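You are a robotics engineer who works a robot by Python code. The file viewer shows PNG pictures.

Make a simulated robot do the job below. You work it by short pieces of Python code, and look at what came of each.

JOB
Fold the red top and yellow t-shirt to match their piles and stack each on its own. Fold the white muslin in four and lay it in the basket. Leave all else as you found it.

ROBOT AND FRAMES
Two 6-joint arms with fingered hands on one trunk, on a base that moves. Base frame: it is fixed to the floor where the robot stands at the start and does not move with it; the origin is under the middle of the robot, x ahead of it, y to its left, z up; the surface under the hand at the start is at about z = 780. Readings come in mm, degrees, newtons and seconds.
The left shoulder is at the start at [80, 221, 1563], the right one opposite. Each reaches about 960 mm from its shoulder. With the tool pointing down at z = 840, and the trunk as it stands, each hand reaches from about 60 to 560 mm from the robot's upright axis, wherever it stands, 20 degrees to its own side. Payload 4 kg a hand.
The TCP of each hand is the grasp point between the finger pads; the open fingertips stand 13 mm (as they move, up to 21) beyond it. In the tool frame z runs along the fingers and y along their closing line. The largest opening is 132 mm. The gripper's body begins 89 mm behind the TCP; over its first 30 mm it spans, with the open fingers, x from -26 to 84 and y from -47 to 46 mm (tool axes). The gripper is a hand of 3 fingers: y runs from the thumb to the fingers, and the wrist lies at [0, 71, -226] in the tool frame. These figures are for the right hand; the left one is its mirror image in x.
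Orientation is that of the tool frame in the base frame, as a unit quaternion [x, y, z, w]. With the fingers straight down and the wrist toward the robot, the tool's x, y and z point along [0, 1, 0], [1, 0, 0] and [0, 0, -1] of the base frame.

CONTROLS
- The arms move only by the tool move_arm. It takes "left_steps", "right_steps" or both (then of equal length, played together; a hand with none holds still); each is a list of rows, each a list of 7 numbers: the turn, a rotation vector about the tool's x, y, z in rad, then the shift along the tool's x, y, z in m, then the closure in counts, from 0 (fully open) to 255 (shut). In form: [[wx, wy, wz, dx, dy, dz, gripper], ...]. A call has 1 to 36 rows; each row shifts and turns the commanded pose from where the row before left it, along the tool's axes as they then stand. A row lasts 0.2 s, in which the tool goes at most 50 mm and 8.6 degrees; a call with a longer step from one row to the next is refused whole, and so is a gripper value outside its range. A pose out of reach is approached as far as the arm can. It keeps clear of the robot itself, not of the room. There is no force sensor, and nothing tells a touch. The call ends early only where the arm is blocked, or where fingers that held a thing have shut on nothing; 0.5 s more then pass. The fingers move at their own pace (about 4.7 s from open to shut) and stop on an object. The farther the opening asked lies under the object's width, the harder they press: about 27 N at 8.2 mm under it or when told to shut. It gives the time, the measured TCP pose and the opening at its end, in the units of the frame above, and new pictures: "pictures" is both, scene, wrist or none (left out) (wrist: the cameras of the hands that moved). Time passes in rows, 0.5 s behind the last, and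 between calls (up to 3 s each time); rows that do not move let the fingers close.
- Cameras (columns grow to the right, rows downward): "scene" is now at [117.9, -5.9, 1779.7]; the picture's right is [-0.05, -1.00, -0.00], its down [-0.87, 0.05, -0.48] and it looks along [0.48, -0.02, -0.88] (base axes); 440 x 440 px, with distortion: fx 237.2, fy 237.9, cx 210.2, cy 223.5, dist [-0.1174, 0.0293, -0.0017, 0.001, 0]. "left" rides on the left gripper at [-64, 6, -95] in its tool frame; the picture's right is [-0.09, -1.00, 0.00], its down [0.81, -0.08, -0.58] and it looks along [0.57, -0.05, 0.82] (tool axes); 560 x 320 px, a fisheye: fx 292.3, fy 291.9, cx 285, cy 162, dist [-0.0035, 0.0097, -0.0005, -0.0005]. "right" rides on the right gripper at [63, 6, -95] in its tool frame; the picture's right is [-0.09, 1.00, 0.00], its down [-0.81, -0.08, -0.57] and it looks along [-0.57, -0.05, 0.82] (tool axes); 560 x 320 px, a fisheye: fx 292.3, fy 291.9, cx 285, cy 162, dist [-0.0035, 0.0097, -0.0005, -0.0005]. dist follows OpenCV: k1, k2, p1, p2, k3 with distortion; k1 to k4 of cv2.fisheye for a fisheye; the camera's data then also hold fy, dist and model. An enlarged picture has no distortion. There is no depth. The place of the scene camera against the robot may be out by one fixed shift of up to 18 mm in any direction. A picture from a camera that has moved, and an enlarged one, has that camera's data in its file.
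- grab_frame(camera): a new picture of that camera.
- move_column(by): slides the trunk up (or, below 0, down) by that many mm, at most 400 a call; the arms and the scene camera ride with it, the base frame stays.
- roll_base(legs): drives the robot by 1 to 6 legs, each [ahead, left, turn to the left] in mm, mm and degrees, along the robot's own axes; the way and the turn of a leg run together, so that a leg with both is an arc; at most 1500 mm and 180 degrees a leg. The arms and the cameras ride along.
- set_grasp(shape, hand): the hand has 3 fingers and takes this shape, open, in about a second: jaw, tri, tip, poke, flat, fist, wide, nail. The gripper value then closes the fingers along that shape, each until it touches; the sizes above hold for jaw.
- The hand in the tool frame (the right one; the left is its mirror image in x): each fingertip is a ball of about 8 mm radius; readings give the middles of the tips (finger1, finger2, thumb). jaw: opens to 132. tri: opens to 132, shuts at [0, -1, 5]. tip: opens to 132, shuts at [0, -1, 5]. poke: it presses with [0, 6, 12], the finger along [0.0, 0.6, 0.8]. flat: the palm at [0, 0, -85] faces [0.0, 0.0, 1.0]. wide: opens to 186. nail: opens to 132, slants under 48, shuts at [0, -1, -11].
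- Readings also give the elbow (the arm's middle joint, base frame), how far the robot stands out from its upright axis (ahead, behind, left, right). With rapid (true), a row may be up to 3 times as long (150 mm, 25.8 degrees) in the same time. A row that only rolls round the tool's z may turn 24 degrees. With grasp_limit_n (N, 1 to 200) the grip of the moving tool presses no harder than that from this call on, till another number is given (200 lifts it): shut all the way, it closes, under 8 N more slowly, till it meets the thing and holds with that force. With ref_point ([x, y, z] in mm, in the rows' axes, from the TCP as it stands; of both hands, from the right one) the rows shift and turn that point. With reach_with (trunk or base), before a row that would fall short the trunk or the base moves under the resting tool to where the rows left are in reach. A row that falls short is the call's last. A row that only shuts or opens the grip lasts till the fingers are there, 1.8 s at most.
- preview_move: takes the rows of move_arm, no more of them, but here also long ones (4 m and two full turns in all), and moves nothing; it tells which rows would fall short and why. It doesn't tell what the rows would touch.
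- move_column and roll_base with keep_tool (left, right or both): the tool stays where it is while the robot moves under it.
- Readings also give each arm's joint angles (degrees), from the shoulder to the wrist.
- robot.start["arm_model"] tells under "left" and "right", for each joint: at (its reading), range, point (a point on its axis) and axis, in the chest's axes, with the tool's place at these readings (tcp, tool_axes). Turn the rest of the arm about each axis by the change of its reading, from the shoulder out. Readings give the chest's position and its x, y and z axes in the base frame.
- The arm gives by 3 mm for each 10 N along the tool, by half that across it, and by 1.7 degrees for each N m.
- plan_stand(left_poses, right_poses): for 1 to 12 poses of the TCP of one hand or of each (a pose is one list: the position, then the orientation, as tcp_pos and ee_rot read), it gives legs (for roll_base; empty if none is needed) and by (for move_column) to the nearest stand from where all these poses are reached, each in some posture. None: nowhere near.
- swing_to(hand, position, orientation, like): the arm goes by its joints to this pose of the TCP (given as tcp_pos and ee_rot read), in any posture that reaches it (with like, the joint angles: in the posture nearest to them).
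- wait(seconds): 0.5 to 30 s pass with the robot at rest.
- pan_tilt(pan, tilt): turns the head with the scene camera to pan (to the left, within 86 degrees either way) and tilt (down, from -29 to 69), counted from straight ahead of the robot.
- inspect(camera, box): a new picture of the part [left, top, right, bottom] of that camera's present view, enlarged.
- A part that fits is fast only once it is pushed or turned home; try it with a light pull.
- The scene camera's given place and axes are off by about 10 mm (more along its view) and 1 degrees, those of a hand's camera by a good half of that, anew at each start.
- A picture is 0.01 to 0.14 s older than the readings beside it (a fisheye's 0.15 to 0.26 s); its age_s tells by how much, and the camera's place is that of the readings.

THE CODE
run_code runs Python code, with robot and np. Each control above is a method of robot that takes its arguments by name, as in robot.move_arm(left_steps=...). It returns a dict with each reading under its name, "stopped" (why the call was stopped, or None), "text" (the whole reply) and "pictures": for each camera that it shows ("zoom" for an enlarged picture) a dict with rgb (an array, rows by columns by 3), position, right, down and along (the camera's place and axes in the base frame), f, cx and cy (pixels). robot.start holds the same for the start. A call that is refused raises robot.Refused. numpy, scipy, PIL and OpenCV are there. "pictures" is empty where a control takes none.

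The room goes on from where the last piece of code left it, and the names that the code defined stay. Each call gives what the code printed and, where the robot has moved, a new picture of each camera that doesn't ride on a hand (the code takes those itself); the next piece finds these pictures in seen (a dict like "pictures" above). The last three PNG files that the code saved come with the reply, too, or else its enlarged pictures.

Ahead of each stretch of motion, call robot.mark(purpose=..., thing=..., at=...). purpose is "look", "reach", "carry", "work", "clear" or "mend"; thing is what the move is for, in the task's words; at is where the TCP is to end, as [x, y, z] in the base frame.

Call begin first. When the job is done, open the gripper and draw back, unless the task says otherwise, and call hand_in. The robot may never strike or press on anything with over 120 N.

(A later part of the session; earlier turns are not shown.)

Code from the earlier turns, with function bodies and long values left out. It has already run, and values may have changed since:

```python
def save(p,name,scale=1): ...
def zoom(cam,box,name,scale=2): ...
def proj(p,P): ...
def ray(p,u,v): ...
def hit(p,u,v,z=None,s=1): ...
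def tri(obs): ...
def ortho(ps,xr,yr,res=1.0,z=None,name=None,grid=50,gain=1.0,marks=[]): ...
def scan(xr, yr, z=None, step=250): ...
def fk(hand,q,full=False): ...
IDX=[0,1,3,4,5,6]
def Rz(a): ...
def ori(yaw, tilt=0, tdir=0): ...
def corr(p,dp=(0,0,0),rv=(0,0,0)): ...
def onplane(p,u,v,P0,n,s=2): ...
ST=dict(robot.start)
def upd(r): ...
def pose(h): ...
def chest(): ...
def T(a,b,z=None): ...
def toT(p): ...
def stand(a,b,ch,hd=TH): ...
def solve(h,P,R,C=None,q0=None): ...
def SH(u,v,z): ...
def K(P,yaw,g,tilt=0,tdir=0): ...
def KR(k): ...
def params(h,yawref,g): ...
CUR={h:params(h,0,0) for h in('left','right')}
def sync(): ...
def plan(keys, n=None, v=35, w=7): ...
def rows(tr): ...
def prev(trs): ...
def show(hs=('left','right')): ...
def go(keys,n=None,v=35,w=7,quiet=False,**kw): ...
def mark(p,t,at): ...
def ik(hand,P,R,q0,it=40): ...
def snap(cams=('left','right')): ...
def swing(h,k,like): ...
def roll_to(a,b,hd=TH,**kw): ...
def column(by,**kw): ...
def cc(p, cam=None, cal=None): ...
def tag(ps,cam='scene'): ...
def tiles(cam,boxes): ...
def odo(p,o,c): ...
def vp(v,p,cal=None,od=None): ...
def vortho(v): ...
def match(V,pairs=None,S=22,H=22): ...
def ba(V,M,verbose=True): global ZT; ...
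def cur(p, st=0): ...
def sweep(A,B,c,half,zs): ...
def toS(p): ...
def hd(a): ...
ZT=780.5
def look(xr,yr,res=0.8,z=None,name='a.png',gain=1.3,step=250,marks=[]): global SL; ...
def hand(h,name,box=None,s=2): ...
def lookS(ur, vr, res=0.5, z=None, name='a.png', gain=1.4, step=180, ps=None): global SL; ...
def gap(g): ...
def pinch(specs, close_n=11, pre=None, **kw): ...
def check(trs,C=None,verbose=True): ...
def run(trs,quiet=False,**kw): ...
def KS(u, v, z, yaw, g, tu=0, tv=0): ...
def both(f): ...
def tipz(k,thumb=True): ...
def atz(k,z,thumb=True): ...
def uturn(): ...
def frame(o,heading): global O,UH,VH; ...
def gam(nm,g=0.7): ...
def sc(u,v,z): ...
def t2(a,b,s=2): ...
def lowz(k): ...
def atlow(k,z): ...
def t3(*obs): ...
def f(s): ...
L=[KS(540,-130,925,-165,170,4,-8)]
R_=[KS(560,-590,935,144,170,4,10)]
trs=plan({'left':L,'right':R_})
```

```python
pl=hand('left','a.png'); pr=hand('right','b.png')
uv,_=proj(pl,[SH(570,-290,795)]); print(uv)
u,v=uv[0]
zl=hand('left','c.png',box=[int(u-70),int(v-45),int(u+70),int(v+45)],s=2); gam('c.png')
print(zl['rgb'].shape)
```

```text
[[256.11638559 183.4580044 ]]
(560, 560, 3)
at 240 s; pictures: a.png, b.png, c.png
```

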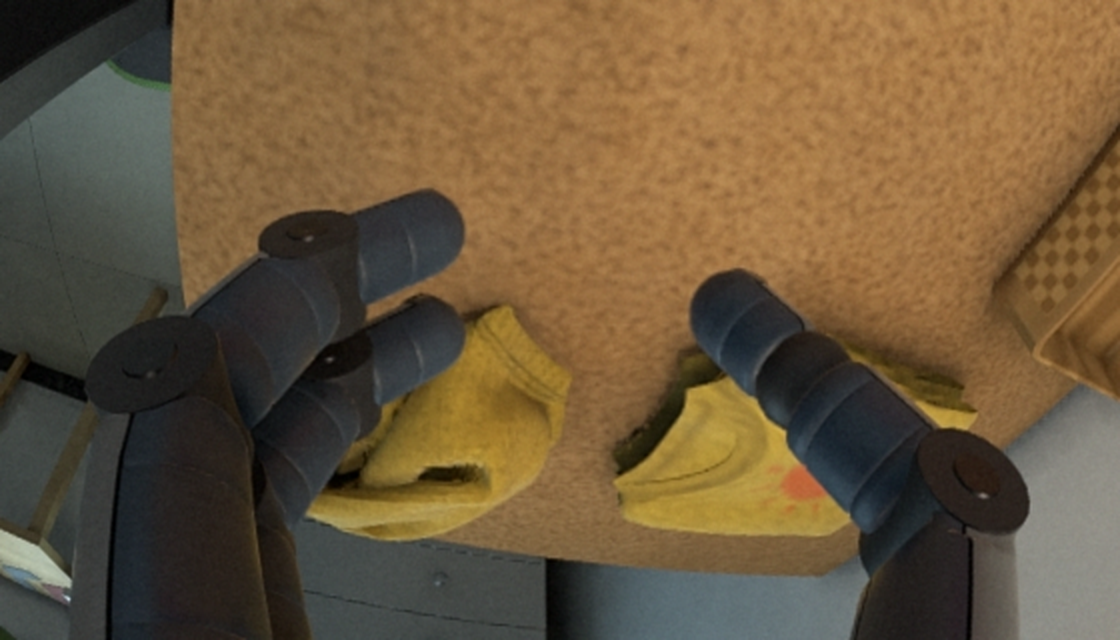

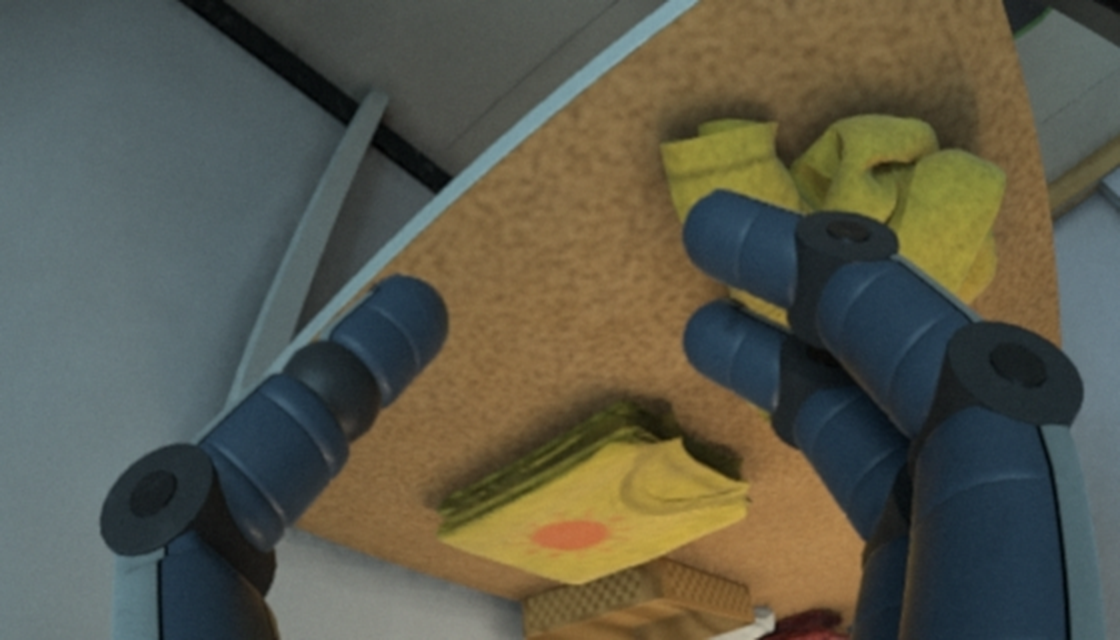

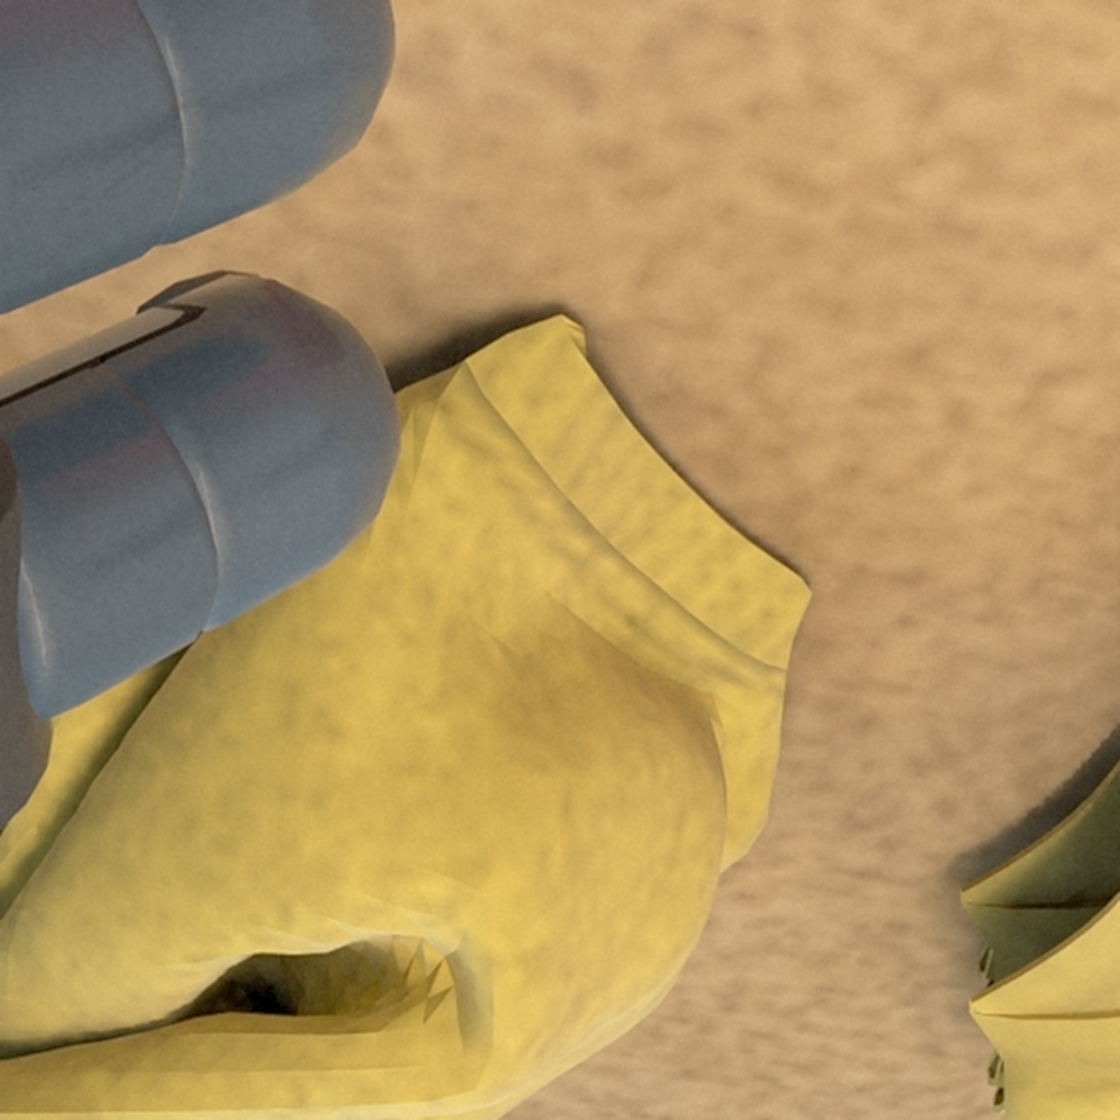

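```python
k=KS(553,-484,868,163,168,6,0)
trs=plan({'right':[k]}); print(check(trs))
mark('reach','yellow t-shirt',SH(550,-482,793))
run(trs)
pr2=hand('right','a.png'); gam('a.png')
```

```text
right 4 rows; min [  -1.  -15.  124.  -13.  -85. -163.] max [  22.   -4.  127.   -1.  -65. -161.] maxstep 7.0 bad []
True
right pos [485.7, -551.1, 867.7] cmd [ 486.1 -551.2  868.   155.6    6.    -0.8  168. ] w 44.3 tips [[12.2, 29.9, 5.7], [-12.4, 29.4, 6.0], [-0.4, -31.7, 3.1]] q [-0.9, -16.0, 0.0, 125.1, -13.2, -65.1, -160.3]
base [74.2, -262.1, -7.2] chest [78.1, -262.0, 1380.2] t 241.4
at 241 s; pictures: scene, a.png
```

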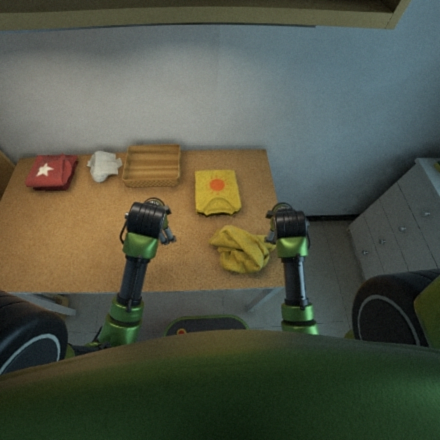

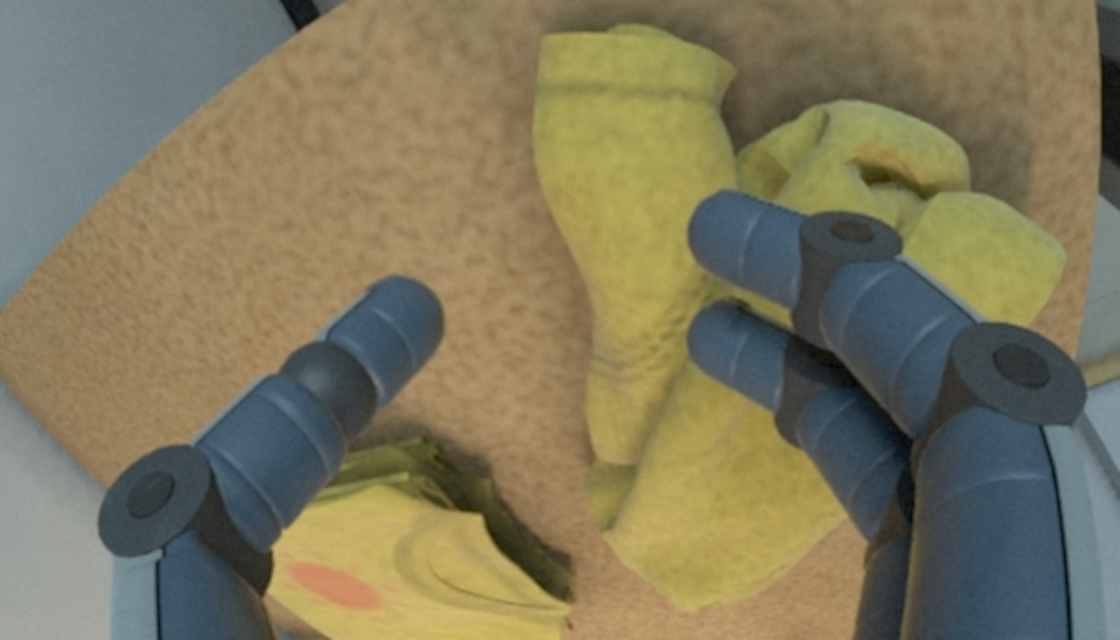

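```python
s0=SL[0]
print('mouth far',t2((pr,662,144),(pr2,541,35)))
print('mouth near',t2((pr,777,122),(pr2,737,70)))
for u,v in [(541,35),(533,140),(590,300),(588,380),(595,460),(587,485),(605,530),(635,467),(737,70),(720,110),(735,170)]:
    print((u,v),[toS(hit(pr2,u,v,z,2)) for z in (785,800,815)])
z1=hand('right','b.png',box=[240,130,380,280]); gam('b.png')
z2=hand('right','c.png',box=[250,0,390,130]); gam('c.png')
```

```text
mouth far (array([ 553. , -521.2]), np.float64(786.4), 0.0)
mouth near (array([ 505.6, -491.6]), np.float64(779.4), 0.5)
(541, 35) [array([ 553.3, -521.3]), array([ 550.4, -522.8]), array([ 547.4, -524.3])]
(533, 140) [array([ 568.6, -493. ]), array([ 564.3, -497.1]), array([ 559.9, -501.1])]
(590, 300) [array([ 574.7, -433. ]), array([ 569.6, -442.5]), array([ 564.7, -452.1])]
(588, 380) [array([ 589.4, -398. ]), array([ 583.2, -410.8]), array([ 576.9, -423.5])]
(595, 460) [array([ 604.7, -351.3]), array([ 597. , -368.4]), array([ 589.3, -385.4])]
(587, 485) [array([ 615.2, -334.9]), array([ 606.5, -353.3]), array([ 597.9, -371.9])]
(605, 530) [array([ 621.1, -294.9]), array([ 611.8, -317. ]), array([ 602.6, -339.2])]
(635, 467) [array([ 589.3, -341.3]), array([ 583. , -359.3]), array([ 576.8, -377.2])]
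(737, 70) [array([ 505.7, -493.2]), array([ 507.1, -497.2]), array([ 508.5, -501.3])]
(720, 110) [array([ 514. , -483.1]), array([ 514.5, -488.1]), array([ 515.2, -493.1])]
(735, 170) [array([ 515.1, -463.5]), array([ 515.6, -470.3]), array([ 516., -477.])]
at 241 s; pictures: b.png, c.png
```

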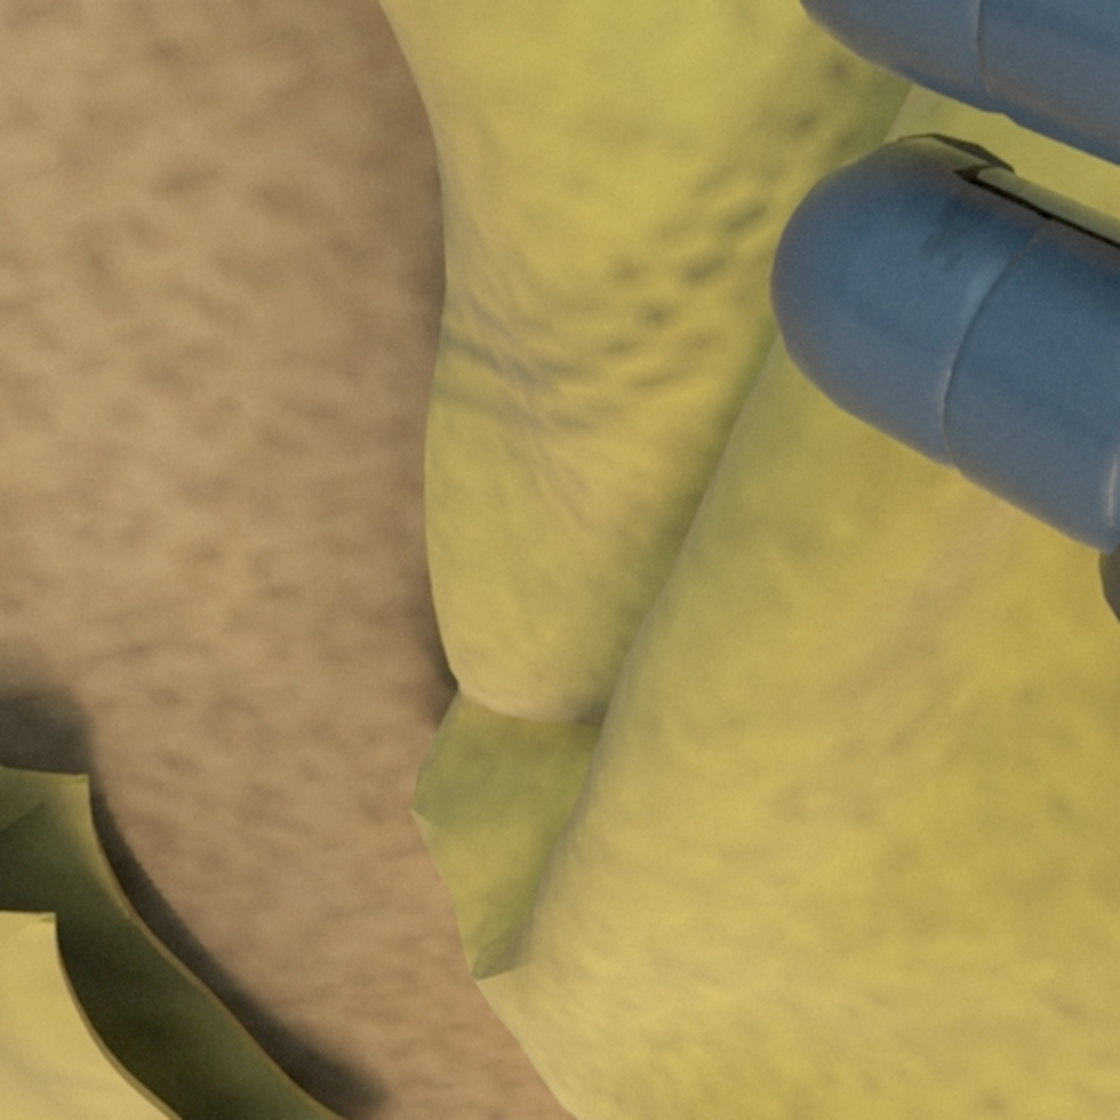

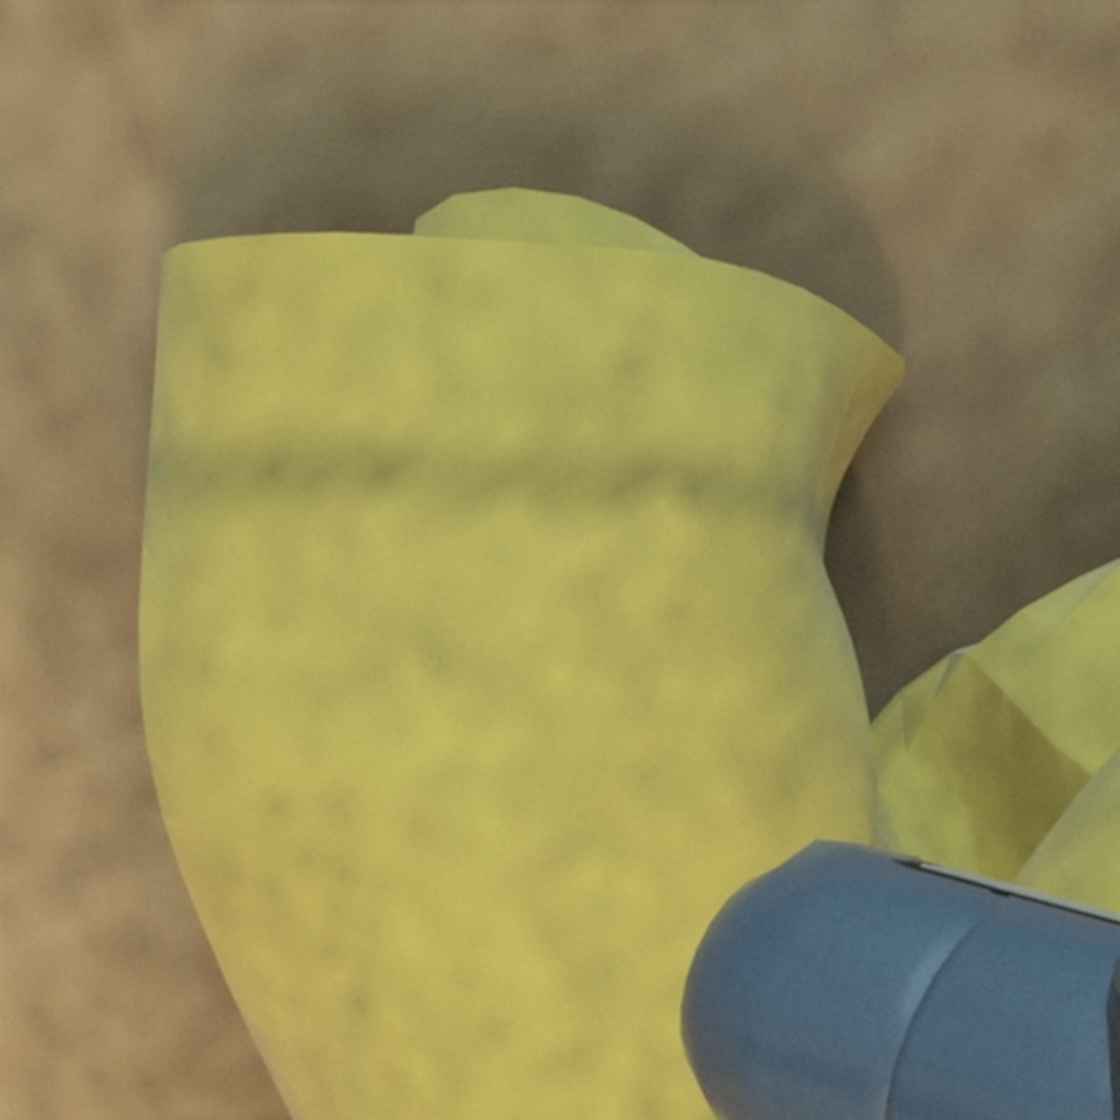

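```python
k0=atz(KS(546,-483,793,170,180,-2,0),780.8)
print(k0,tipz(k0,False))
kA=k0.copy(); kA[2]+=30
k1=atz(KS(543,-482.5,793,170,255,-2,0),781.2)
k2=k1.copy(); k3=KS(540,-470,850,170,255,4,0)
trs=plan({'right':[kA,k0,k1,k2]},n=[2,3,10,2]); print(check(trs))
mark('reach','yellow t-shirt',k1)
run(trs)
hand('right','a.png'); gam('a.png')
```

```text
[ 479.24418151 -549.29956716  793.9395645   162.6          -1.98334232    0.25759119  180.        ] 781.8120105817313
right 17 rows; min [  -0.  -15.  112.  -13.  -66. -170.] max [   1.  -13.  124.   -7.  -61. -161.] maxstep 5.0 bad [(2, 0, 117, -66, -170), (3, 0, 114, -64, -170), (4, 0, 113, -62, -169), (5, 0, 112, -61, -169), (6, 0, 112, -61, -169), (7, 0, 112, -61, -169), (8, 0, 112, -61, -169), (9, 0, 112, -61, -169), (10, 0, 112, -61, -169), (11, 0, 112, -61, -169), (12, 0, 112, -61, -169), (13, 0, 112, -61, -169), (14, 0, 112, -61, -169), (15, 0, 112, -61, -169), (16, 0, 112, -61, -169), (17, 0, 112, -61, -169)]
False
right pos [477.0, -548.1, 793.8] cmd [ 476.3 -548.4  793.7  162.6   -2.     0.3  255. ] w 11.0 tips [[11.2, 9.3, 2.8], [-11.9, 8.1, 3.2], [-0.4, -7.8, 1.2]] q [0.6, -14.2, 0.0, 113.0, -7.5, -61.4, -168.6]
base [74.2, -262.1, -7.2] chest [78.1, -262.0, 1380.2] t 245.6
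at 246 s; pictures: scene, a.png
```

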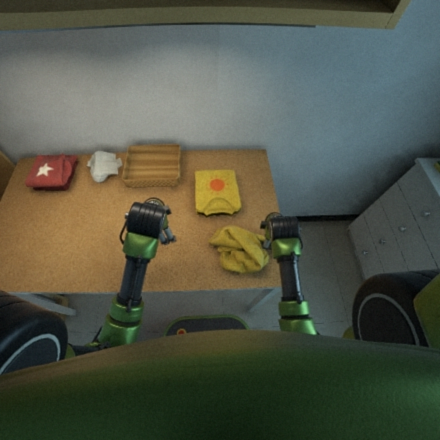

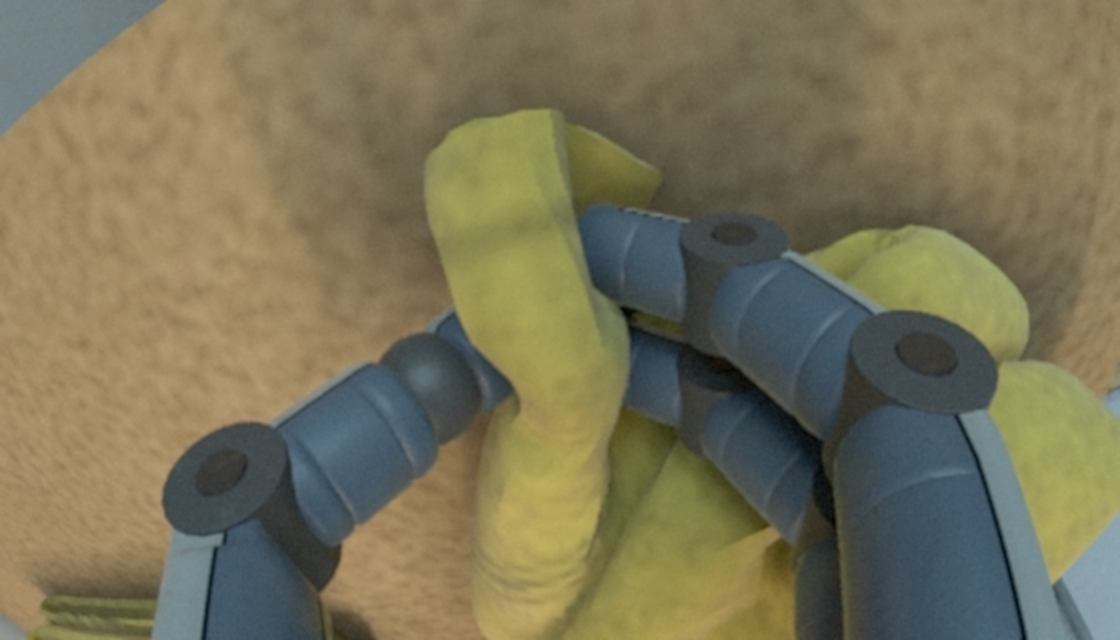

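```python
print(CUR)
kr=[KS(540,-445,900,170,255,8,0),KS(545,-380,1120,172,255,30,0),KS(555,-340,1310,175,255,55,0)]
kl=[KS(540,-120,950,-168,165,8,-18),KS(540,-105,1000,-175,160,10,-42),KS(540,-110,1040,-180,150,10,-62)]
trs=plan({'left':kl,'right':kr},v=30); print(check(trs))
print(chest()); print(robot.start['arm_model']['left'])
```

```text
{'left': array([ 518.75900013, -198.46687326,  925.        , -172.4       ,    2.93631988,   -8.44855169,  170.        ]), 'right': array([ 476.33356583, -548.41734479,  793.67239583,  162.6       ,   -1.98334232,    0.25759119,  255.        ])}
left 19 rows; min [ -19.  -14.  130.  -16.  -81. -169.] max [  23.  -10.  137.   63.  -74. -147.] maxstep 5.0 bad [(15, 0, 133, -75, -168), (16, 0, 133, -75, -169), (17, 0, 132, -75, -169), (18, 0, 131, -75, -169), (19, 0, 130, -75, -169)]
right 19 rows; min [ -50.  -17.  112.  -66.  -91. -172.] max [   1.   25.  147.   -7.  -61. -157.] maxstep 6.0 bad [(8, 0, 145, -76, -157), (9, 6, 147, -79, -157), (10, 19, 147, -82, -157), (11, 30, 147, -86, -157), (12, 39, 147, -89, -159), (13, 46, 147, -91, -161), (14, 52, 147, -91, -163), (15, 56, 147, -91, -166), (16, 59, 147, -90, -168), (17, 60, 147, -88, -170), (18, 59, 147, -86, -172), (19, 59, 147, -84, -172)]
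False
(array([  78.1, -262. , 1380.2]), array([[ 0.993 ,  0.1182,  0.001 ],
       [-0.1182,  0.993 , -0.0003],
       [-0.0011,  0.0001,  1.    ]]))
{'at': [-13.53, 68.07, 0.0, 8.1, 9.51, -114.85, 14.49], 'range': [[-107.0, 107.0], [-66.0, 124.0], [0.0, 0.0], [2.0, 147.0], [-164.0, 164.0], [-115.0, 115.0], [-172.0, 172.0]], 'point': [[74.1, 222.4, 103.8], [74.5, 222.3, 0.2], [176.1, 197.9, -41.4], [426.8, 137.5, -103.3], [521.6, 114.7, -166.0], [741.3, 61.9, -220.7], [696.7, 61.8, -274.7]], 'axis': [[-0.0035, 0.001, 1.0], [-0.234, -0.9722, 0.0001], [0.0, 0.0, 0.0], [-0.234, -0.9722, 0.0001], [-0.9449, 0.2274, 0.2354], [-0.1929, -0.968, 0.1607], [0.6371, 0.001, 0.7708]], 'slides': [False, False, False, False, False, False, False], 'tcp': [672.3, 61.6, -446.9], 'tool_axes': [[0.0001, 1.0, -0.0013], [1.0, -0.0001, 0.0074], [0.0074, -0.0013, -1.0]]}
at 246 s; pictures: none, as the robot has not moved
```

```python
qr=np.array(ST['right_joint angles']); ql=np.array(ST['left_joint angles'])
def sv(h,k,C=None,q0=None):
    q,e=solve(h,k[:3],KR(k),C,q0 if q0 is not None else np.array(ST[h+'_joint angles'],float)); return (q[IDX].astype(int).tolist(),e)
for z in (1000,1100,1200,1300):
    for lean in (0,12):
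        print(z,lean,sv('right',KS(560,-330,z,175,255,lean,0)))
print('drape')
for ba,ch in ((60,1380),(100,1380),(60,1300),(100,1480)):
    C=stand(ba,200,ch); print(ba,ch)
    for a,z,lean in ((450,1200,0),(430,1000,0),(380,950,0),(600,900,5),(770,795,8)):
        print('  ',a,z,sv('right',KS(a,200-110,z,178,255,lean,0),C))
```

```text
1000 0 ([-25, 4, 131, -19, -99, -159], np.float64(0.0))
1000 12 ([-29, -4, 136, -26, -86, -154], np.float64(0.0))
1100 0 ([-25, 17, 137, -21, -115, -165], np.float64(4.7))
1100 12 ([-29, 10, 143, -27, -105, -164], np.float64(0.0))
1200 0 ([-29, 24, 142, -30, -115, -172], np.float64(55.5))
1200 12 ([-30, 24, 146, -32, -115, -172], np.float64(20.7))
1300 0 ([-33, 35, 142, -38, -115, -172], np.float64(102.0))
1300 12 ([-32, 35, 146, -37, -115, -172], np.float64(70.2))
drape
60 1380
   450 1200 ([-33, 18, 147, -35, -115, -172], np.float64(82.0))
   430 1000 ([-27, -9, 145, -18, -100, -160], np.float64(0.1))
   380 950 ([-34, -22, 145, -22, -89, -151], np.float64(0.1))
   600 900 ([-17, 3, 112, -14, -72, -162], np.float64(0.0))
   770 795 ([-12, 26, 61, -15, -41, -159], np.float64(0.0))
100 1380
   450 1200 ([-44, 16, 147, -50, -115, -172], np.float64(102.1))
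   430 1000 ([-32, -12, 147, -22, -102, -157], np.float64(12.7))
   380 950 ([-42, -26, 147, -27, -91, -144], np.float64(9.8))
   600 900 ([-19, -2, 118, -15, -73, -160], np.float64(0.0))
   770 795 ([-13, 19, 72, -15, -45, -159], np.float64(0.0))
60 1300
   450 1200 ([-38, 27, 147, -46, -115, -172], np.float64(124.4))
   430 1000 ([-28, 5, 147, -22, -115, -166], np.float64(19.5))
   380 950 ([-34, -5, 147, -25, -112, -160], np.float64(29.7))
   600 900 ([-17, 9, 120, -13, -85, -165], np.float64(0.2))
   770 795 ([-12, 26, 75, -12, -55, -163], np.float64(0.1))
100 1480
   450 1200 ([-32, 5, 147, -27, -115, -167], np.float64(45.3))
   430 1000 ([-32, -24, 138, -21, -80, -149], np.float64(0.0))
   380 950 ([-41, -33, 134, -27, -72, -135], np.float64(0.1))
   600 900 ([-19, -5, 104, -17, -57, -155], np.float64(0.0))
   770 795 ([-13, 24, 47, -25, -26, -147], np.float64(0.0))
at 246 s; pictures: none, as the robot has not moved
```

```python
kr=[KS(543,-455,900,170,255,4,0),KS(560,-340,1075,172,255,12,0)]
kl=[KS(535,-120,915,-167,165,5,-16),KS(530,-85,880,-170,155,8,-35)]
trs=plan({'left':kl,'right':kr},v=28); print(check(trs))
if check(trs,verbose=False):
    mark('work','yellow t-shirt',SH(560,-340,1275))
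    run(trs,quiet=True); column(200); show()
    pl=hand('left','a.png'); gam('a.png')
    s0=cc(tag([robot.grab_frame(camera='scene')['pictures']['scene']])[0])
    uv,_=proj(s0,[SH(560,-340,1275),SH(540,-360,781)]); print(uv)
```

```text
left 12 rows; min [ -19.  -19.  124.  -16.  -81. -172.] max [  12.  -10.  131.   31.  -62. -147.] maxstep 5.0 bad [(10, 0, 126, -62, -169), (11, 0, 124, -62, -172), (12, 4, 124, -62, -172)]
right 12 rows; min [ -28.  -15.  112.  -27. -100. -169.] max [   1.    6.  142.   -7.  -61. -159.] maxstep 5.0 bad [(1, 0, 116, -63, -168)]
False
left 12 rows; min [ -19.  -19.  124.  -16.  -81. -172.] max [  12.  -10.  131.   31.  -62. -147.] maxstep 5.0 bad [(10, 0, 126, -62, -169), (11, 0, 124, -62, -172), (12, 4, 124, -62, -172)]
right 12 rows; min [ -28.  -15.  112.  -27. -100. -169.] max [   1.    6.  142.   -7.  -61. -159.] maxstep 5.0 bad [(1, 0, 116, -63, -168)]
at 246 s; pictures: none, as the robot has not moved
```

```python
trs=plan({'right':kr},v=28)
mark('work','yellow t-shirt',SH(560,-340,1275))
run(trs,quiet=True); column(200); show()
pl=hand('left','a.png'); gam('a.png')
s0=cc(tag([robot.grab_frame(camera='scene')['pictures']['scene']])[0])
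uv,_=proj(s0,[SH(560,-340,1275),SH(540,-360,781)]); print(uv)
c=uv.mean(0); zoom('scene',[int(c[0]-65),int(c[1]-75),int(c[0]+65),int(c[1]+55)],'b.png'); gam('b.png')
hand('right','c.png'); gam('c.png')
```

```text
column None [78.4, -261.6, 1580.0]
left pos [518.7, -197.0, 1123.2] cmd [ 518.7 -197.  1123.2 -172.3    3.1   -8.5  170. ] w 41.4 tips [[-12.1, 29.3, 4.4], [12.6, 29.0, 6.0], [0.4, -29.7, 4.2]] q [-18.9, -10.9, 0.0, 131.2, -16.1, -80.4, -146.3]
right pos [511.7, -408.7, 1274.0] cmd [ 511.7 -408.7 1274.   164.8   11.7   -1.6  255. ] w 10.8 tips [[12.7, 7.8, 2.1], [-11.9, 8.1, 3.2], [-0.4, -7.8, 1.2]] q [-28.5, 5.6, 0.0, 142.4, -27.8, -100.7, -159.8]
base [74.2, -262.1, -7.2] chest [78.4, -261.6, 1580.0] t 251.7
[[236.99535898 196.4979023 ]
 [229.22344675 261.94313098]]
at 253 s; pictures: scene, a.png, b.png, c.png
```

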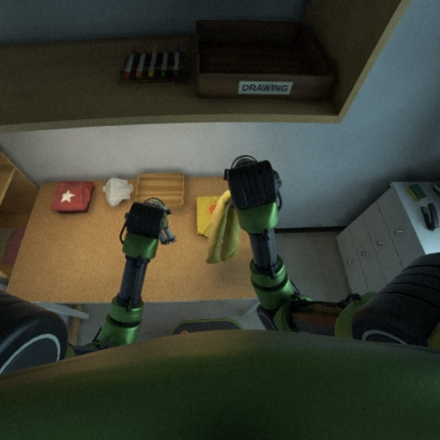

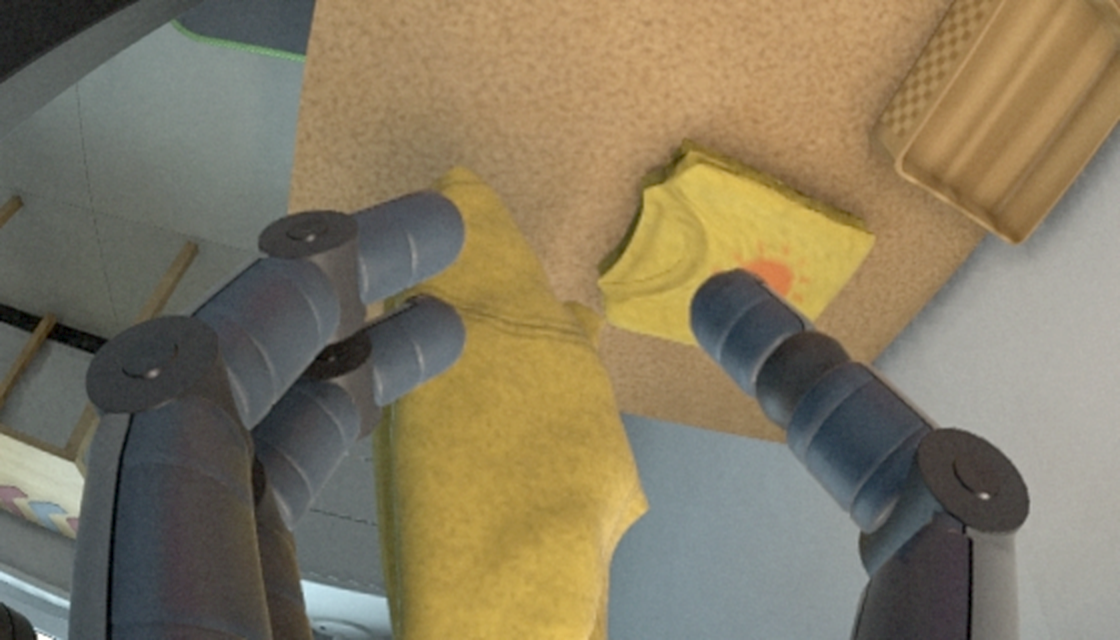

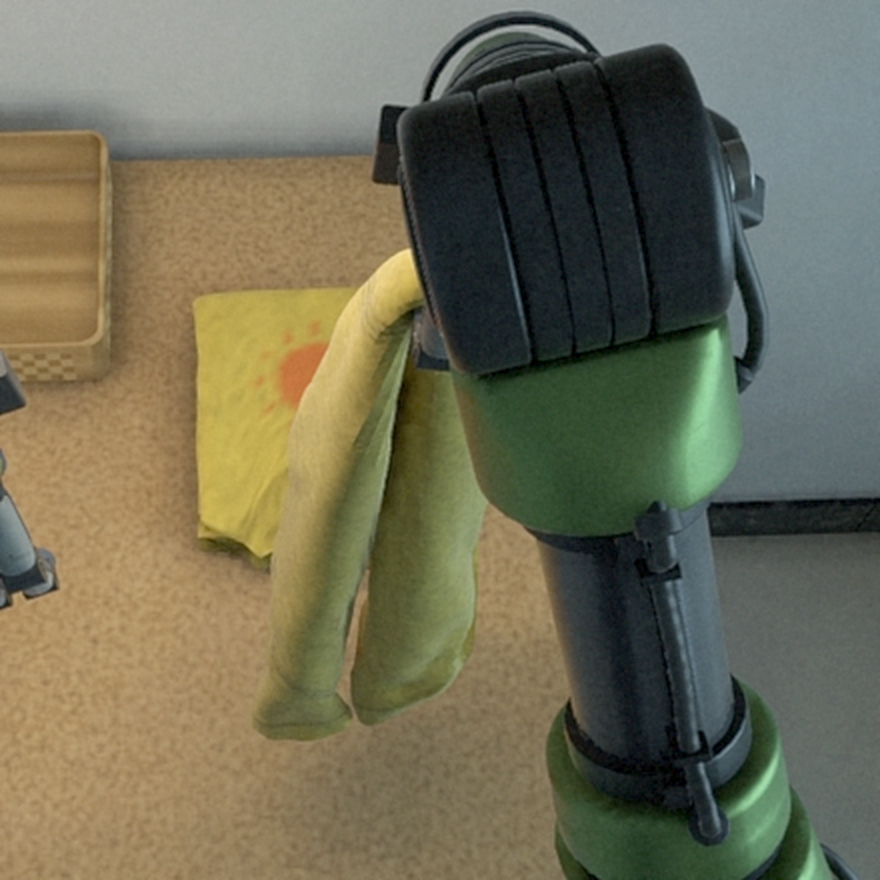

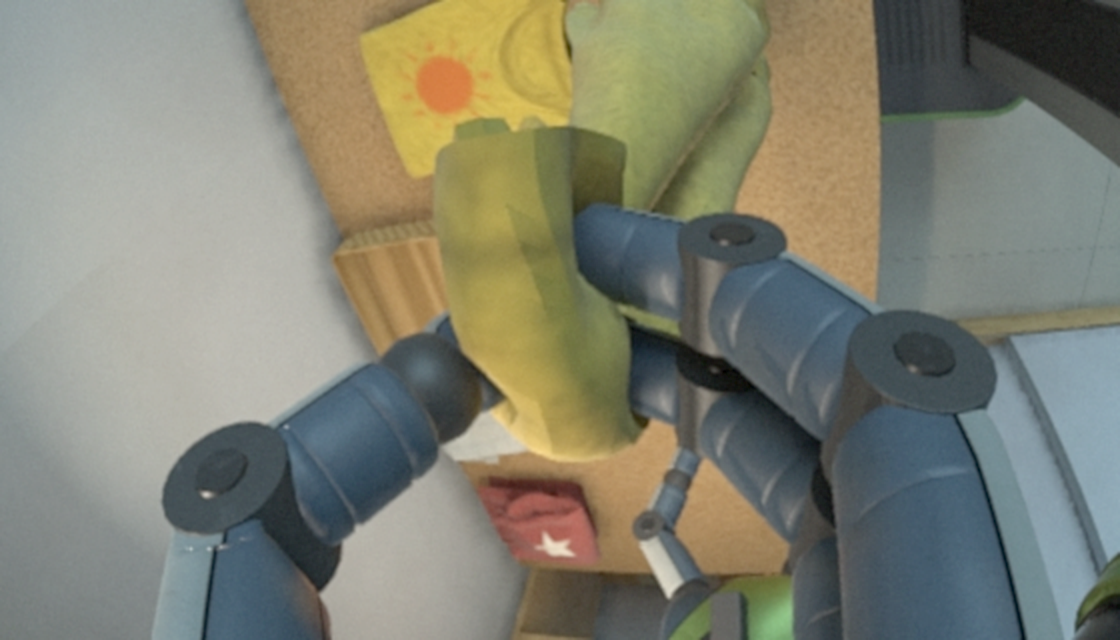

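```python
def zs(box,name,g=0.7):
    p=robot.grab_frame(camera='scene')['pictures']['scene']; z=zoom('scene',box,name); gam(name,g)
    return cc(tag([p,z])[1])
def epi(p,u,v,q,ds):
    d=ray(p,u/2,v/2)
    for t in ds:
        X=p['position']+t*d; print('  ',t,toS(X),round(X[2]),np.round(proj(q,X)[0]*2))
pl=hand('left','a.png'); gam('a.png')
zS=zs([198,185,262,270],'b.png')
zl=hand('left','c.png',box=[190,120,360,319]); gam('c.png')
print('cam',toS(pl['position']),pl['position'][2])
for nm,(u,v) in dict(collar=(648,505),armtop=(598,345),sleeve=(460,168),armmid=(465,312)).items():
    print(nm); epi(pl,u,v,zS,(230,260,290,320,350,380,410))
```

```text
cam [508.6 -60.3] 1202.0777658497436
collar
   230 [ 612.5 -236.6] 1097 [132. 297.]
   260 [ 626.  -259.6] 1083 [198. 281.]
   290 [ 639.6 -282.6] 1070 [262. 266.]
   320 [ 653.1 -305.6] 1056 [323. 252.]
   350 [ 666.7 -328.6] 1042 [381. 238.]
   380 [ 680.3 -351.6] 1029 [437. 225.]
   410 [ 693.8 -374.6] 1015 [490. 213.]
armtop
   230 [ 583.1 -210.3] 1044 [ 62. 447.]
   260 [ 592.8 -229.9] 1024 [118. 447.]
   290 [ 602.5 -249.4] 1003 [172. 447.]
   320 [ 612.2 -269. ] 983 [223. 447.]
   350 [ 621.9 -288.6] 962 [272. 447.]
   380 [ 631.7 -308.1] 942 [318. 447.]
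   410 [ 641.4 -327.7] 921 [363. 447.]
sleeve
   230 [ 513.3 -176.1] 1003 [-29. 678.]
   260 [ 513.9 -191.2] 978 [ 19. 702.]
   290 [ 514.5 -206.3] 952 [ 64. 724.]
   320 [ 515.2 -221.4] 926 [107. 745.]
   350 [ 515.8 -236.5] 900 [147. 765.]
   380 [ 516.4 -251.6] 874 [186. 784.]
   410 [ 517.  -266.7] 848 [223. 802.]
armmid
   230 [ 530.5 -218.4] 1036 [ 87. 593.]
   260 [ 533.4 -239. ] 1015 [148. 608.]
   290 [ 536.2 -259.6] 993 [206. 622.]
   320 [ 539.1 -280.2] 972 [261. 636.]
   350 [ 541.9 -300.8] 950 [313. 649.]
   380 [ 544.8 -321.5] 928 [363. 661.]
   410 [ 547.6 -342.1] 907 [411. 673.]
at 253 s; pictures: a.png, b.png, c.png
```

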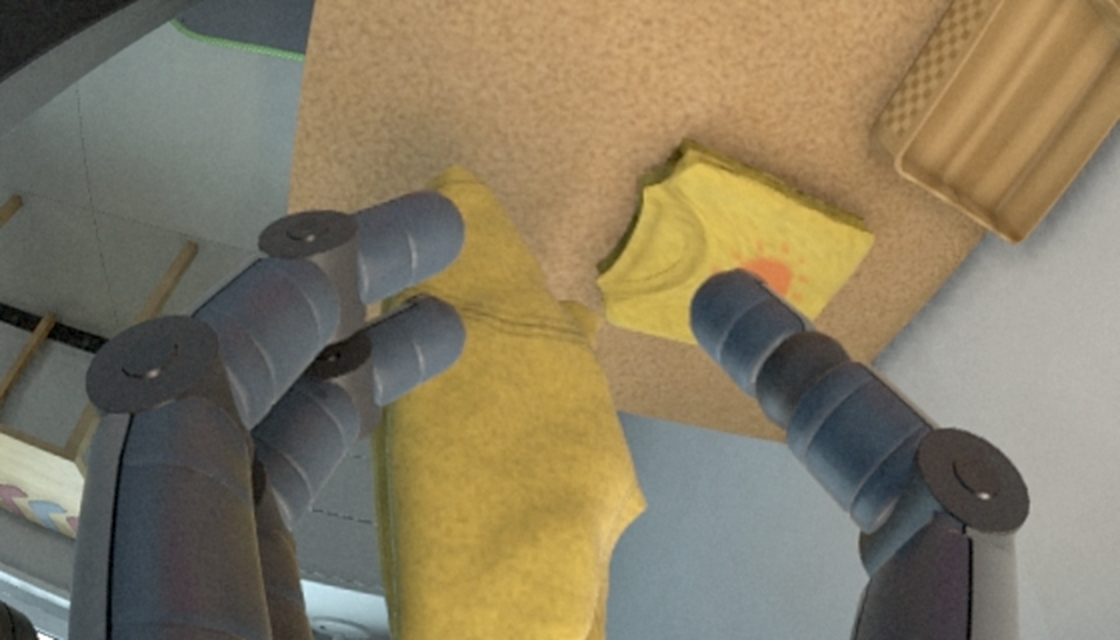

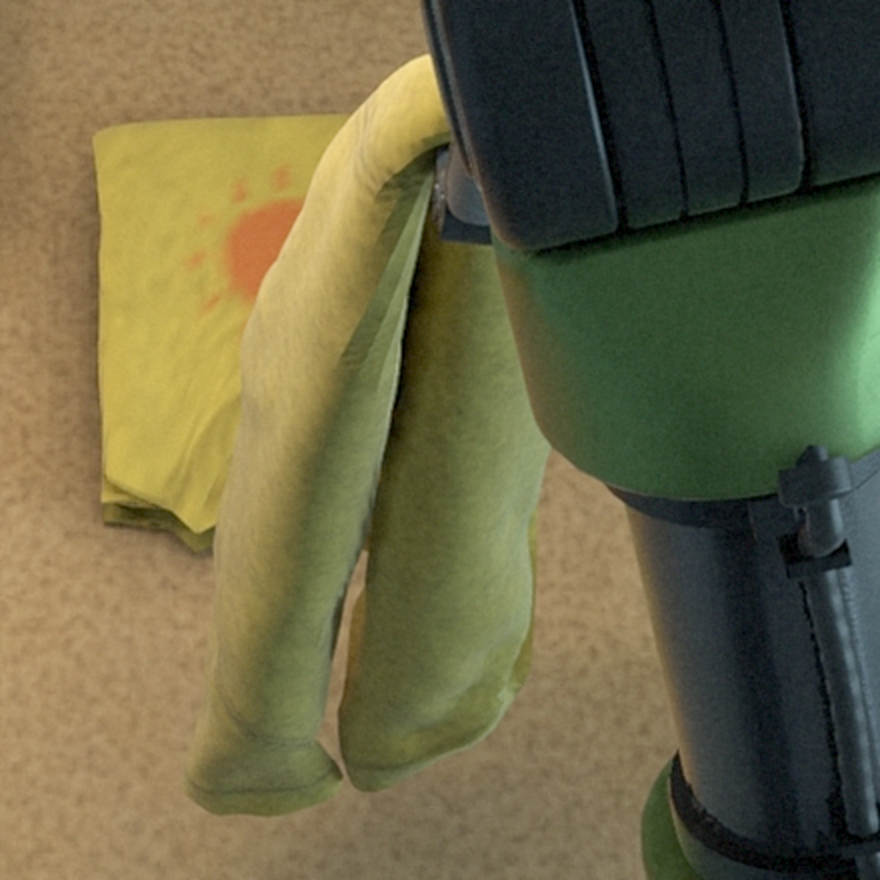

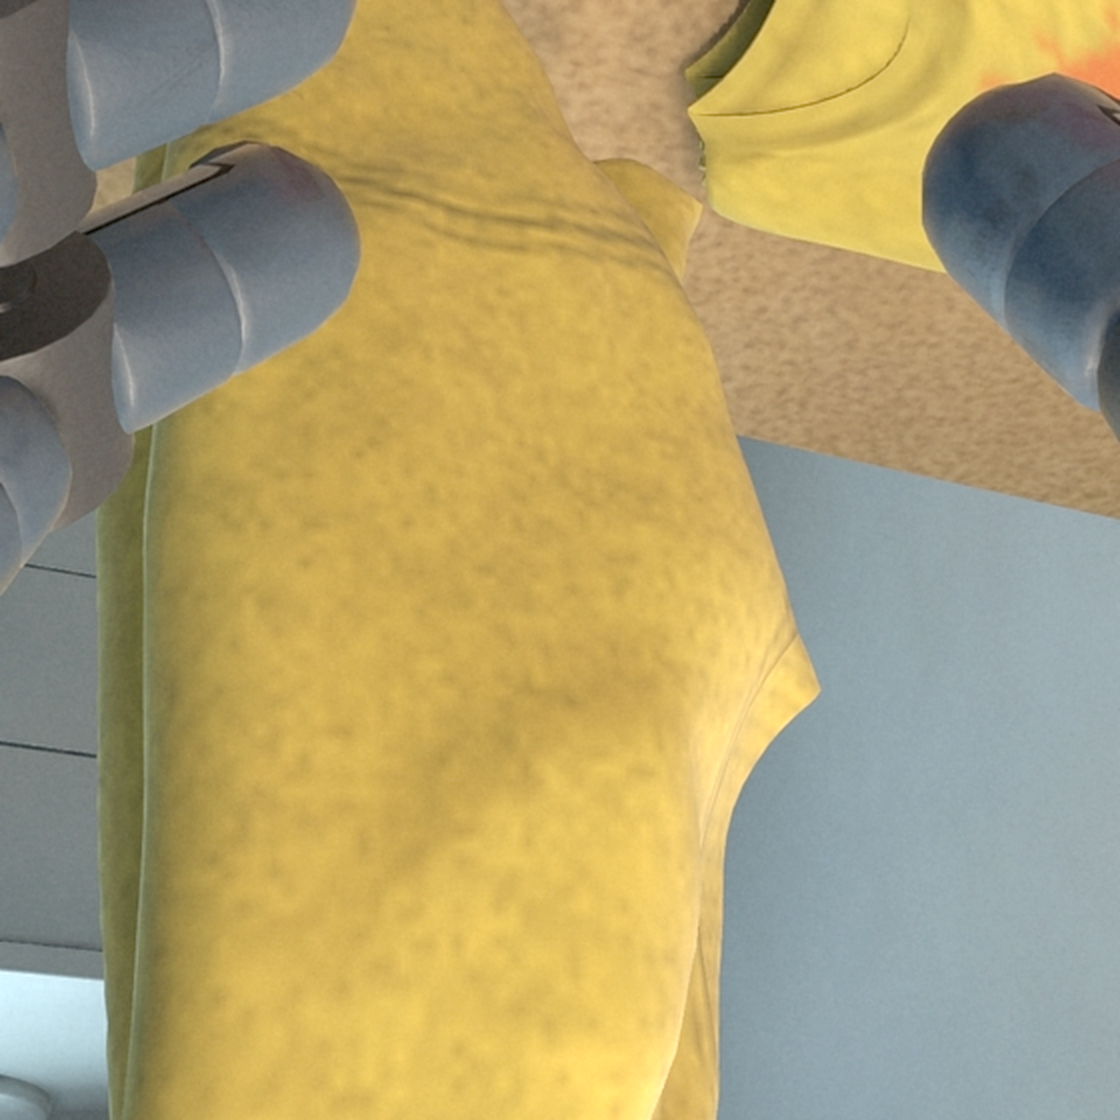

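```python
def KH(u,v,z,psi,phi,g,dy=0):
    # hand pointing to azimuth psi (table frame), phi below level; closing line level for dy=0
    t=90-phi; return KS(u,v,z,psi-90+dy,g,t*np.cos(np.radians(psi)),t*np.sin(np.radians(psi)))
for P in ((612,-273,980),(590,-120,980)):
  print(P)
  for psi in (-100,-120,-135,-150):
    for phi in (10,30,50):
        print(psi,phi,[sv('left',KH(*P,psi,phi,150,dy)) for dy in (0,20)])
```

```text
(612, -273, 980)
-100 10 [([-8, 2, 77, 65, -46, -172], np.float64(76.2)), ([-5, 7, 65, 71, -51, -172], np.float64(23.7))]
-100 30 [([-11, 2, 82, 49, -45, -172], np.float64(43.9)), ([-8, 4, 76, 51, -48, -166], np.float64(0.0))]
-100 50 [([-16, 2, 86, 33, -46, -172], np.float64(11.6)), ([-17, 3, 87, 20, -50, -148], np.float64(0.1))]
-120 10 [([-7, 10, 70, 62, -62, -172], np.float64(104.5)), ([-5, 16, 58, 63, -65, -172], np.float64(50.6))]
-120 30 [([-12, 9, 78, 46, -60, -172], np.float64(84.2)), ([-9, 13, 68, 49, -62, -172], np.float64(26.2))]
-120 50 [([-18, 7, 85, 29, -57, -172], np.float64(62.8)), ([-14, 10, 78, 33, -59, -172], np.float64(2.7))]
-135 10 [([-8, 15, 65, 60, -71, -172], np.float64(128.9)), ([-7, 21, 54, 58, -73, -172], np.float64(76.1))]
-135 30 [([-13, 13, 75, 44, -68, -172], np.float64(116.8)), ([-12, 18, 65, 44, -70, -172], np.float64(57.9))]
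-135 50 [([-21, 11, 83, 27, -64, -172], np.float64(103.0)), ([-17, 14, 76, 29, -66, -172], np.float64(41.2))]
-150 10 [([-9, 20, 61, 58, -79, -172], np.float64(155.9)), ([-10, 25, 51, 53, -80, -172], np.float64(104.8))]
-150 30 [([-15, 17, 72, 43, -76, -172], np.float64(151.0)), ([-14, 22, 63, 40, -77, -172], np.float64(92.3))]
-150 50 [([-23, 14, 81, 25, -70, -172], np.float64(144.3)), ([-20, 17, 75, 25, -72, -172], np.float64(81.5))]
(590, -120, 980)
-100 10 [([15, 0, 81, 63, -67, -172], np.float64(100.2)), ([17, 5, 71, 64, -70, -172], np.float64(42.8))]
-100 30 [([8, -2, 91, 46, -63, -172], np.float64(81.1)), ([12, 1, 83, 49, -66, -172], np.float64(21.8))]
-100 50 [([1, -4, 98, 29, -59, -172], np.float64(58.8)), ([6, -2, 93, 33, -61, -172], np.float64(0.0))]
-120 10 [([13, 8, 74, 61, -80, -172], np.float64(128.0)), ([13, 12, 64, 58, -81, -172], np.float64(71.9))]
-120 30 [([6, 5, 85, 45, -76, -172], np.float64(120.7)), ([8, 8, 78, 44, -77, -172], np.float64(60.1))]
-120 50 [([-3, 1, 95, 26, -69, -172], np.float64(109.6)), ([1, 3, 90, 28, -72, -172], np.float64(47.9))]
-135 10 [([11, 13, 69, 60, -88, -172], np.float64(151.5)), ([10, 17, 61, 54, -89, -172], np.float64(97.7))]
-135 30 [([4, 10, 82, 45, -84, -172], np.float64(151.9)), ([5, 13, 75, 41, -84, -172], np.float64(92.1))]
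-135 50 [([-5, 5, 93, 26, -76, -172], np.float64(148.9)), ([-2, 7, 88, 25, -78, -172], np.float64(86.4))]
-150 10 [([8, 16, 65, 59, -96, -172], np.float64(176.9)), ([7, 20, 58, 50, -95, -172], np.float64(126.1))]
-150 30 [([2, 14, 78, 45, -92, -172], np.float64(184.2)), ([2, 16, 73, 38, -90, -172], np.float64(126.0))]
-150 50 [([-8, 8, 90, 26, -83, -172], np.float64(188.8)), ([-6, 10, 86, 23, -83, -172], np.float64(126.3))]
at 253 s; pictures: none, as the robot has not moved
```

```python
for psi,phi,dy in ((-90,45,0),(-90,45,6),(-90,38,5),(-88,35,6),(-95,50,8)):
    print(psi,phi,dy,sv('left',KH(535,-280,925,psi,phi,60,dy)),sv('left',KH(535,-215,980,psi,phi,60,dy)))
# sleeve outline: rays from the left camera against the scene picture
for nm,(u,v) in dict(e1=(500,205),e2=(530,250),e3=(560,300),hemc=(598,318),hem2=(570,302)).items():
    print(nm); epi(pl,u,v,zS,(320,350,380,410,500,540,580))
for nm,(u,v) in dict(m1=(186,784),m2=(225,812),m3=(340,780),l1=(345,740),l2=(370,790),l3=(515,690),gap=(362,555)).items():
    print(nm,[(z,toS(hit(zS,u,v,z,2)).tolist()) for z in (820,860,900,940)])
```

```text
-90 45 0 ([-20, -10, 86, 41, -27, -172], np.float64(1.9)) ([-9, -15, 101, 38, -42, -172], np.float64(10.2))
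-90 45 6 ([-20, -10, 87, 32, -28, -160], np.float64(0.0)) ([-8, -14, 100, 38, -43, -168], np.float64(0.0))
-90 38 5 ([-18, -10, 84, 48, -27, -172], np.float64(5.9)) ([-5, -14, 98, 46, -42, -172], np.float64(10.1))
-88 35 6 ([-17, -10, 83, 52, -25, -172], np.float64(7.0)) ([-4, -15, 97, 49, -41, -172], np.float64(9.6))
-95 50 8 ([-21, -8, 88, 25, -34, -157], np.float64(0.1)) ([-9, -13, 101, 31, -47, -166], np.float64(0.0))
e1
   320 [ 541.8 -231.9] 934 [132. 670.]
   350 [ 544.9 -248. ] 909 [174. 685.]
   380 [ 548.  -264.1] 884 [214. 699.]
   410 [ 551.1 -280.2] 859 [252. 713.]
   500 [ 560.5 -328.5] 783 [357. 750.]
   540 [ 564.6 -349.9] 750 [399. 765.]
   580 [ 568.8 -371.4] 716 [438. 779.]
e2
   320 [ 564.3 -245.9] 947 [167. 602.]
   350 [ 569.5 -263.3] 924 [211. 612.]
   380 [ 574.7 -280.7] 900 [253. 622.]
   410 [ 579.9 -298.1] 876 [294. 631.]
   500 [ 595.6 -350.3] 804 [404. 657.]
   540 [ 602.5 -373.5] 772 [448. 667.]
   580 [ 609.5 -396.7] 741 [490. 677.]
e3
   320 [ 586.9 -260.2] 965 [202. 528.]
   350 [ 594.3 -278.9] 943 [249. 533.]
   380 [ 601.6 -297.7] 920 [294. 539.]
   410 [ 609.  -316.4] 898 [337. 544.]
   500 [ 631.  -372.6] 831 [453. 557.]
   540 [ 640.8 -397.6] 802 [500. 563.]
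   580 [ 650.6 -422.6] 772 [545. 568.]
hemc
   320 [ 608.7 -259.2] 972 [198. 468.]
   350 [ 618.1 -277.8] 951 [244. 470.]
   380 [ 627.4 -296.5] 929 [289. 471.]
   410 [ 636.8 -315.1] 908 [331. 472.]
   500 [ 665.  -371.1] 843 [446. 476.]
   540 [ 677.5 -395.9] 814 [493. 478.]
   580 [ 690.  -420.8] 786 [536. 479.]
hem2
   320 [ 592.3 -259. ] 966 [199. 514.]
   350 [ 600.2 -277.6] 943 [245. 519.]
   380 [ 608.  -296.2] 921 [290. 523.]
   410 [ 615.9 -314.9] 899 [332. 527.]
   500 [ 639.4 -370.8] 833 [448. 539.]
   540 [ 649.9 -395.6] 803 [494. 543.]
   580 [ 660.3 -420.4] 774 [538. 547.]
m1 [(820, [534.9, -251.7]), (860, [521.1, -251.4]), (900, [507.5, -251.1]), (940, [493.8, -250.8])]
m2 [(820, [521.9, -267.8]), (860, [508.8, -266.8]), (900, [495.7, -265.9]), (940, [482.4, -265.0])]
m3 [(820, [534.4, -317.1]), (860, [520.8, -314.1]), (900, [507.1, -311.3]), (940, [493.4, -308.3])]
l1 [(820, [552.3, -320.3]), (860, [537.8, -317.3]), (900, [523.4, -314.2]), (940, [509.1, -311.1])]
l2 [(820, [529.6, -329.6]), (860, [516.1, -326.1]), (900, [502.7, -322.7]), (940, [489.1, -319.3])]
l3 [(820, [572.6, -395.3]), (860, [557.4, -389.3]), (900, [542.2, -383.2]), (940, [527.0, -377.1])]
gap [(820, [638.6, -333.1]), (860, [620.7, -329.5]), (900, [602.9, -326.0]), (940, [585.0, -322.3])]
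at 253 s; pictures: none, as the robot has not moved
```

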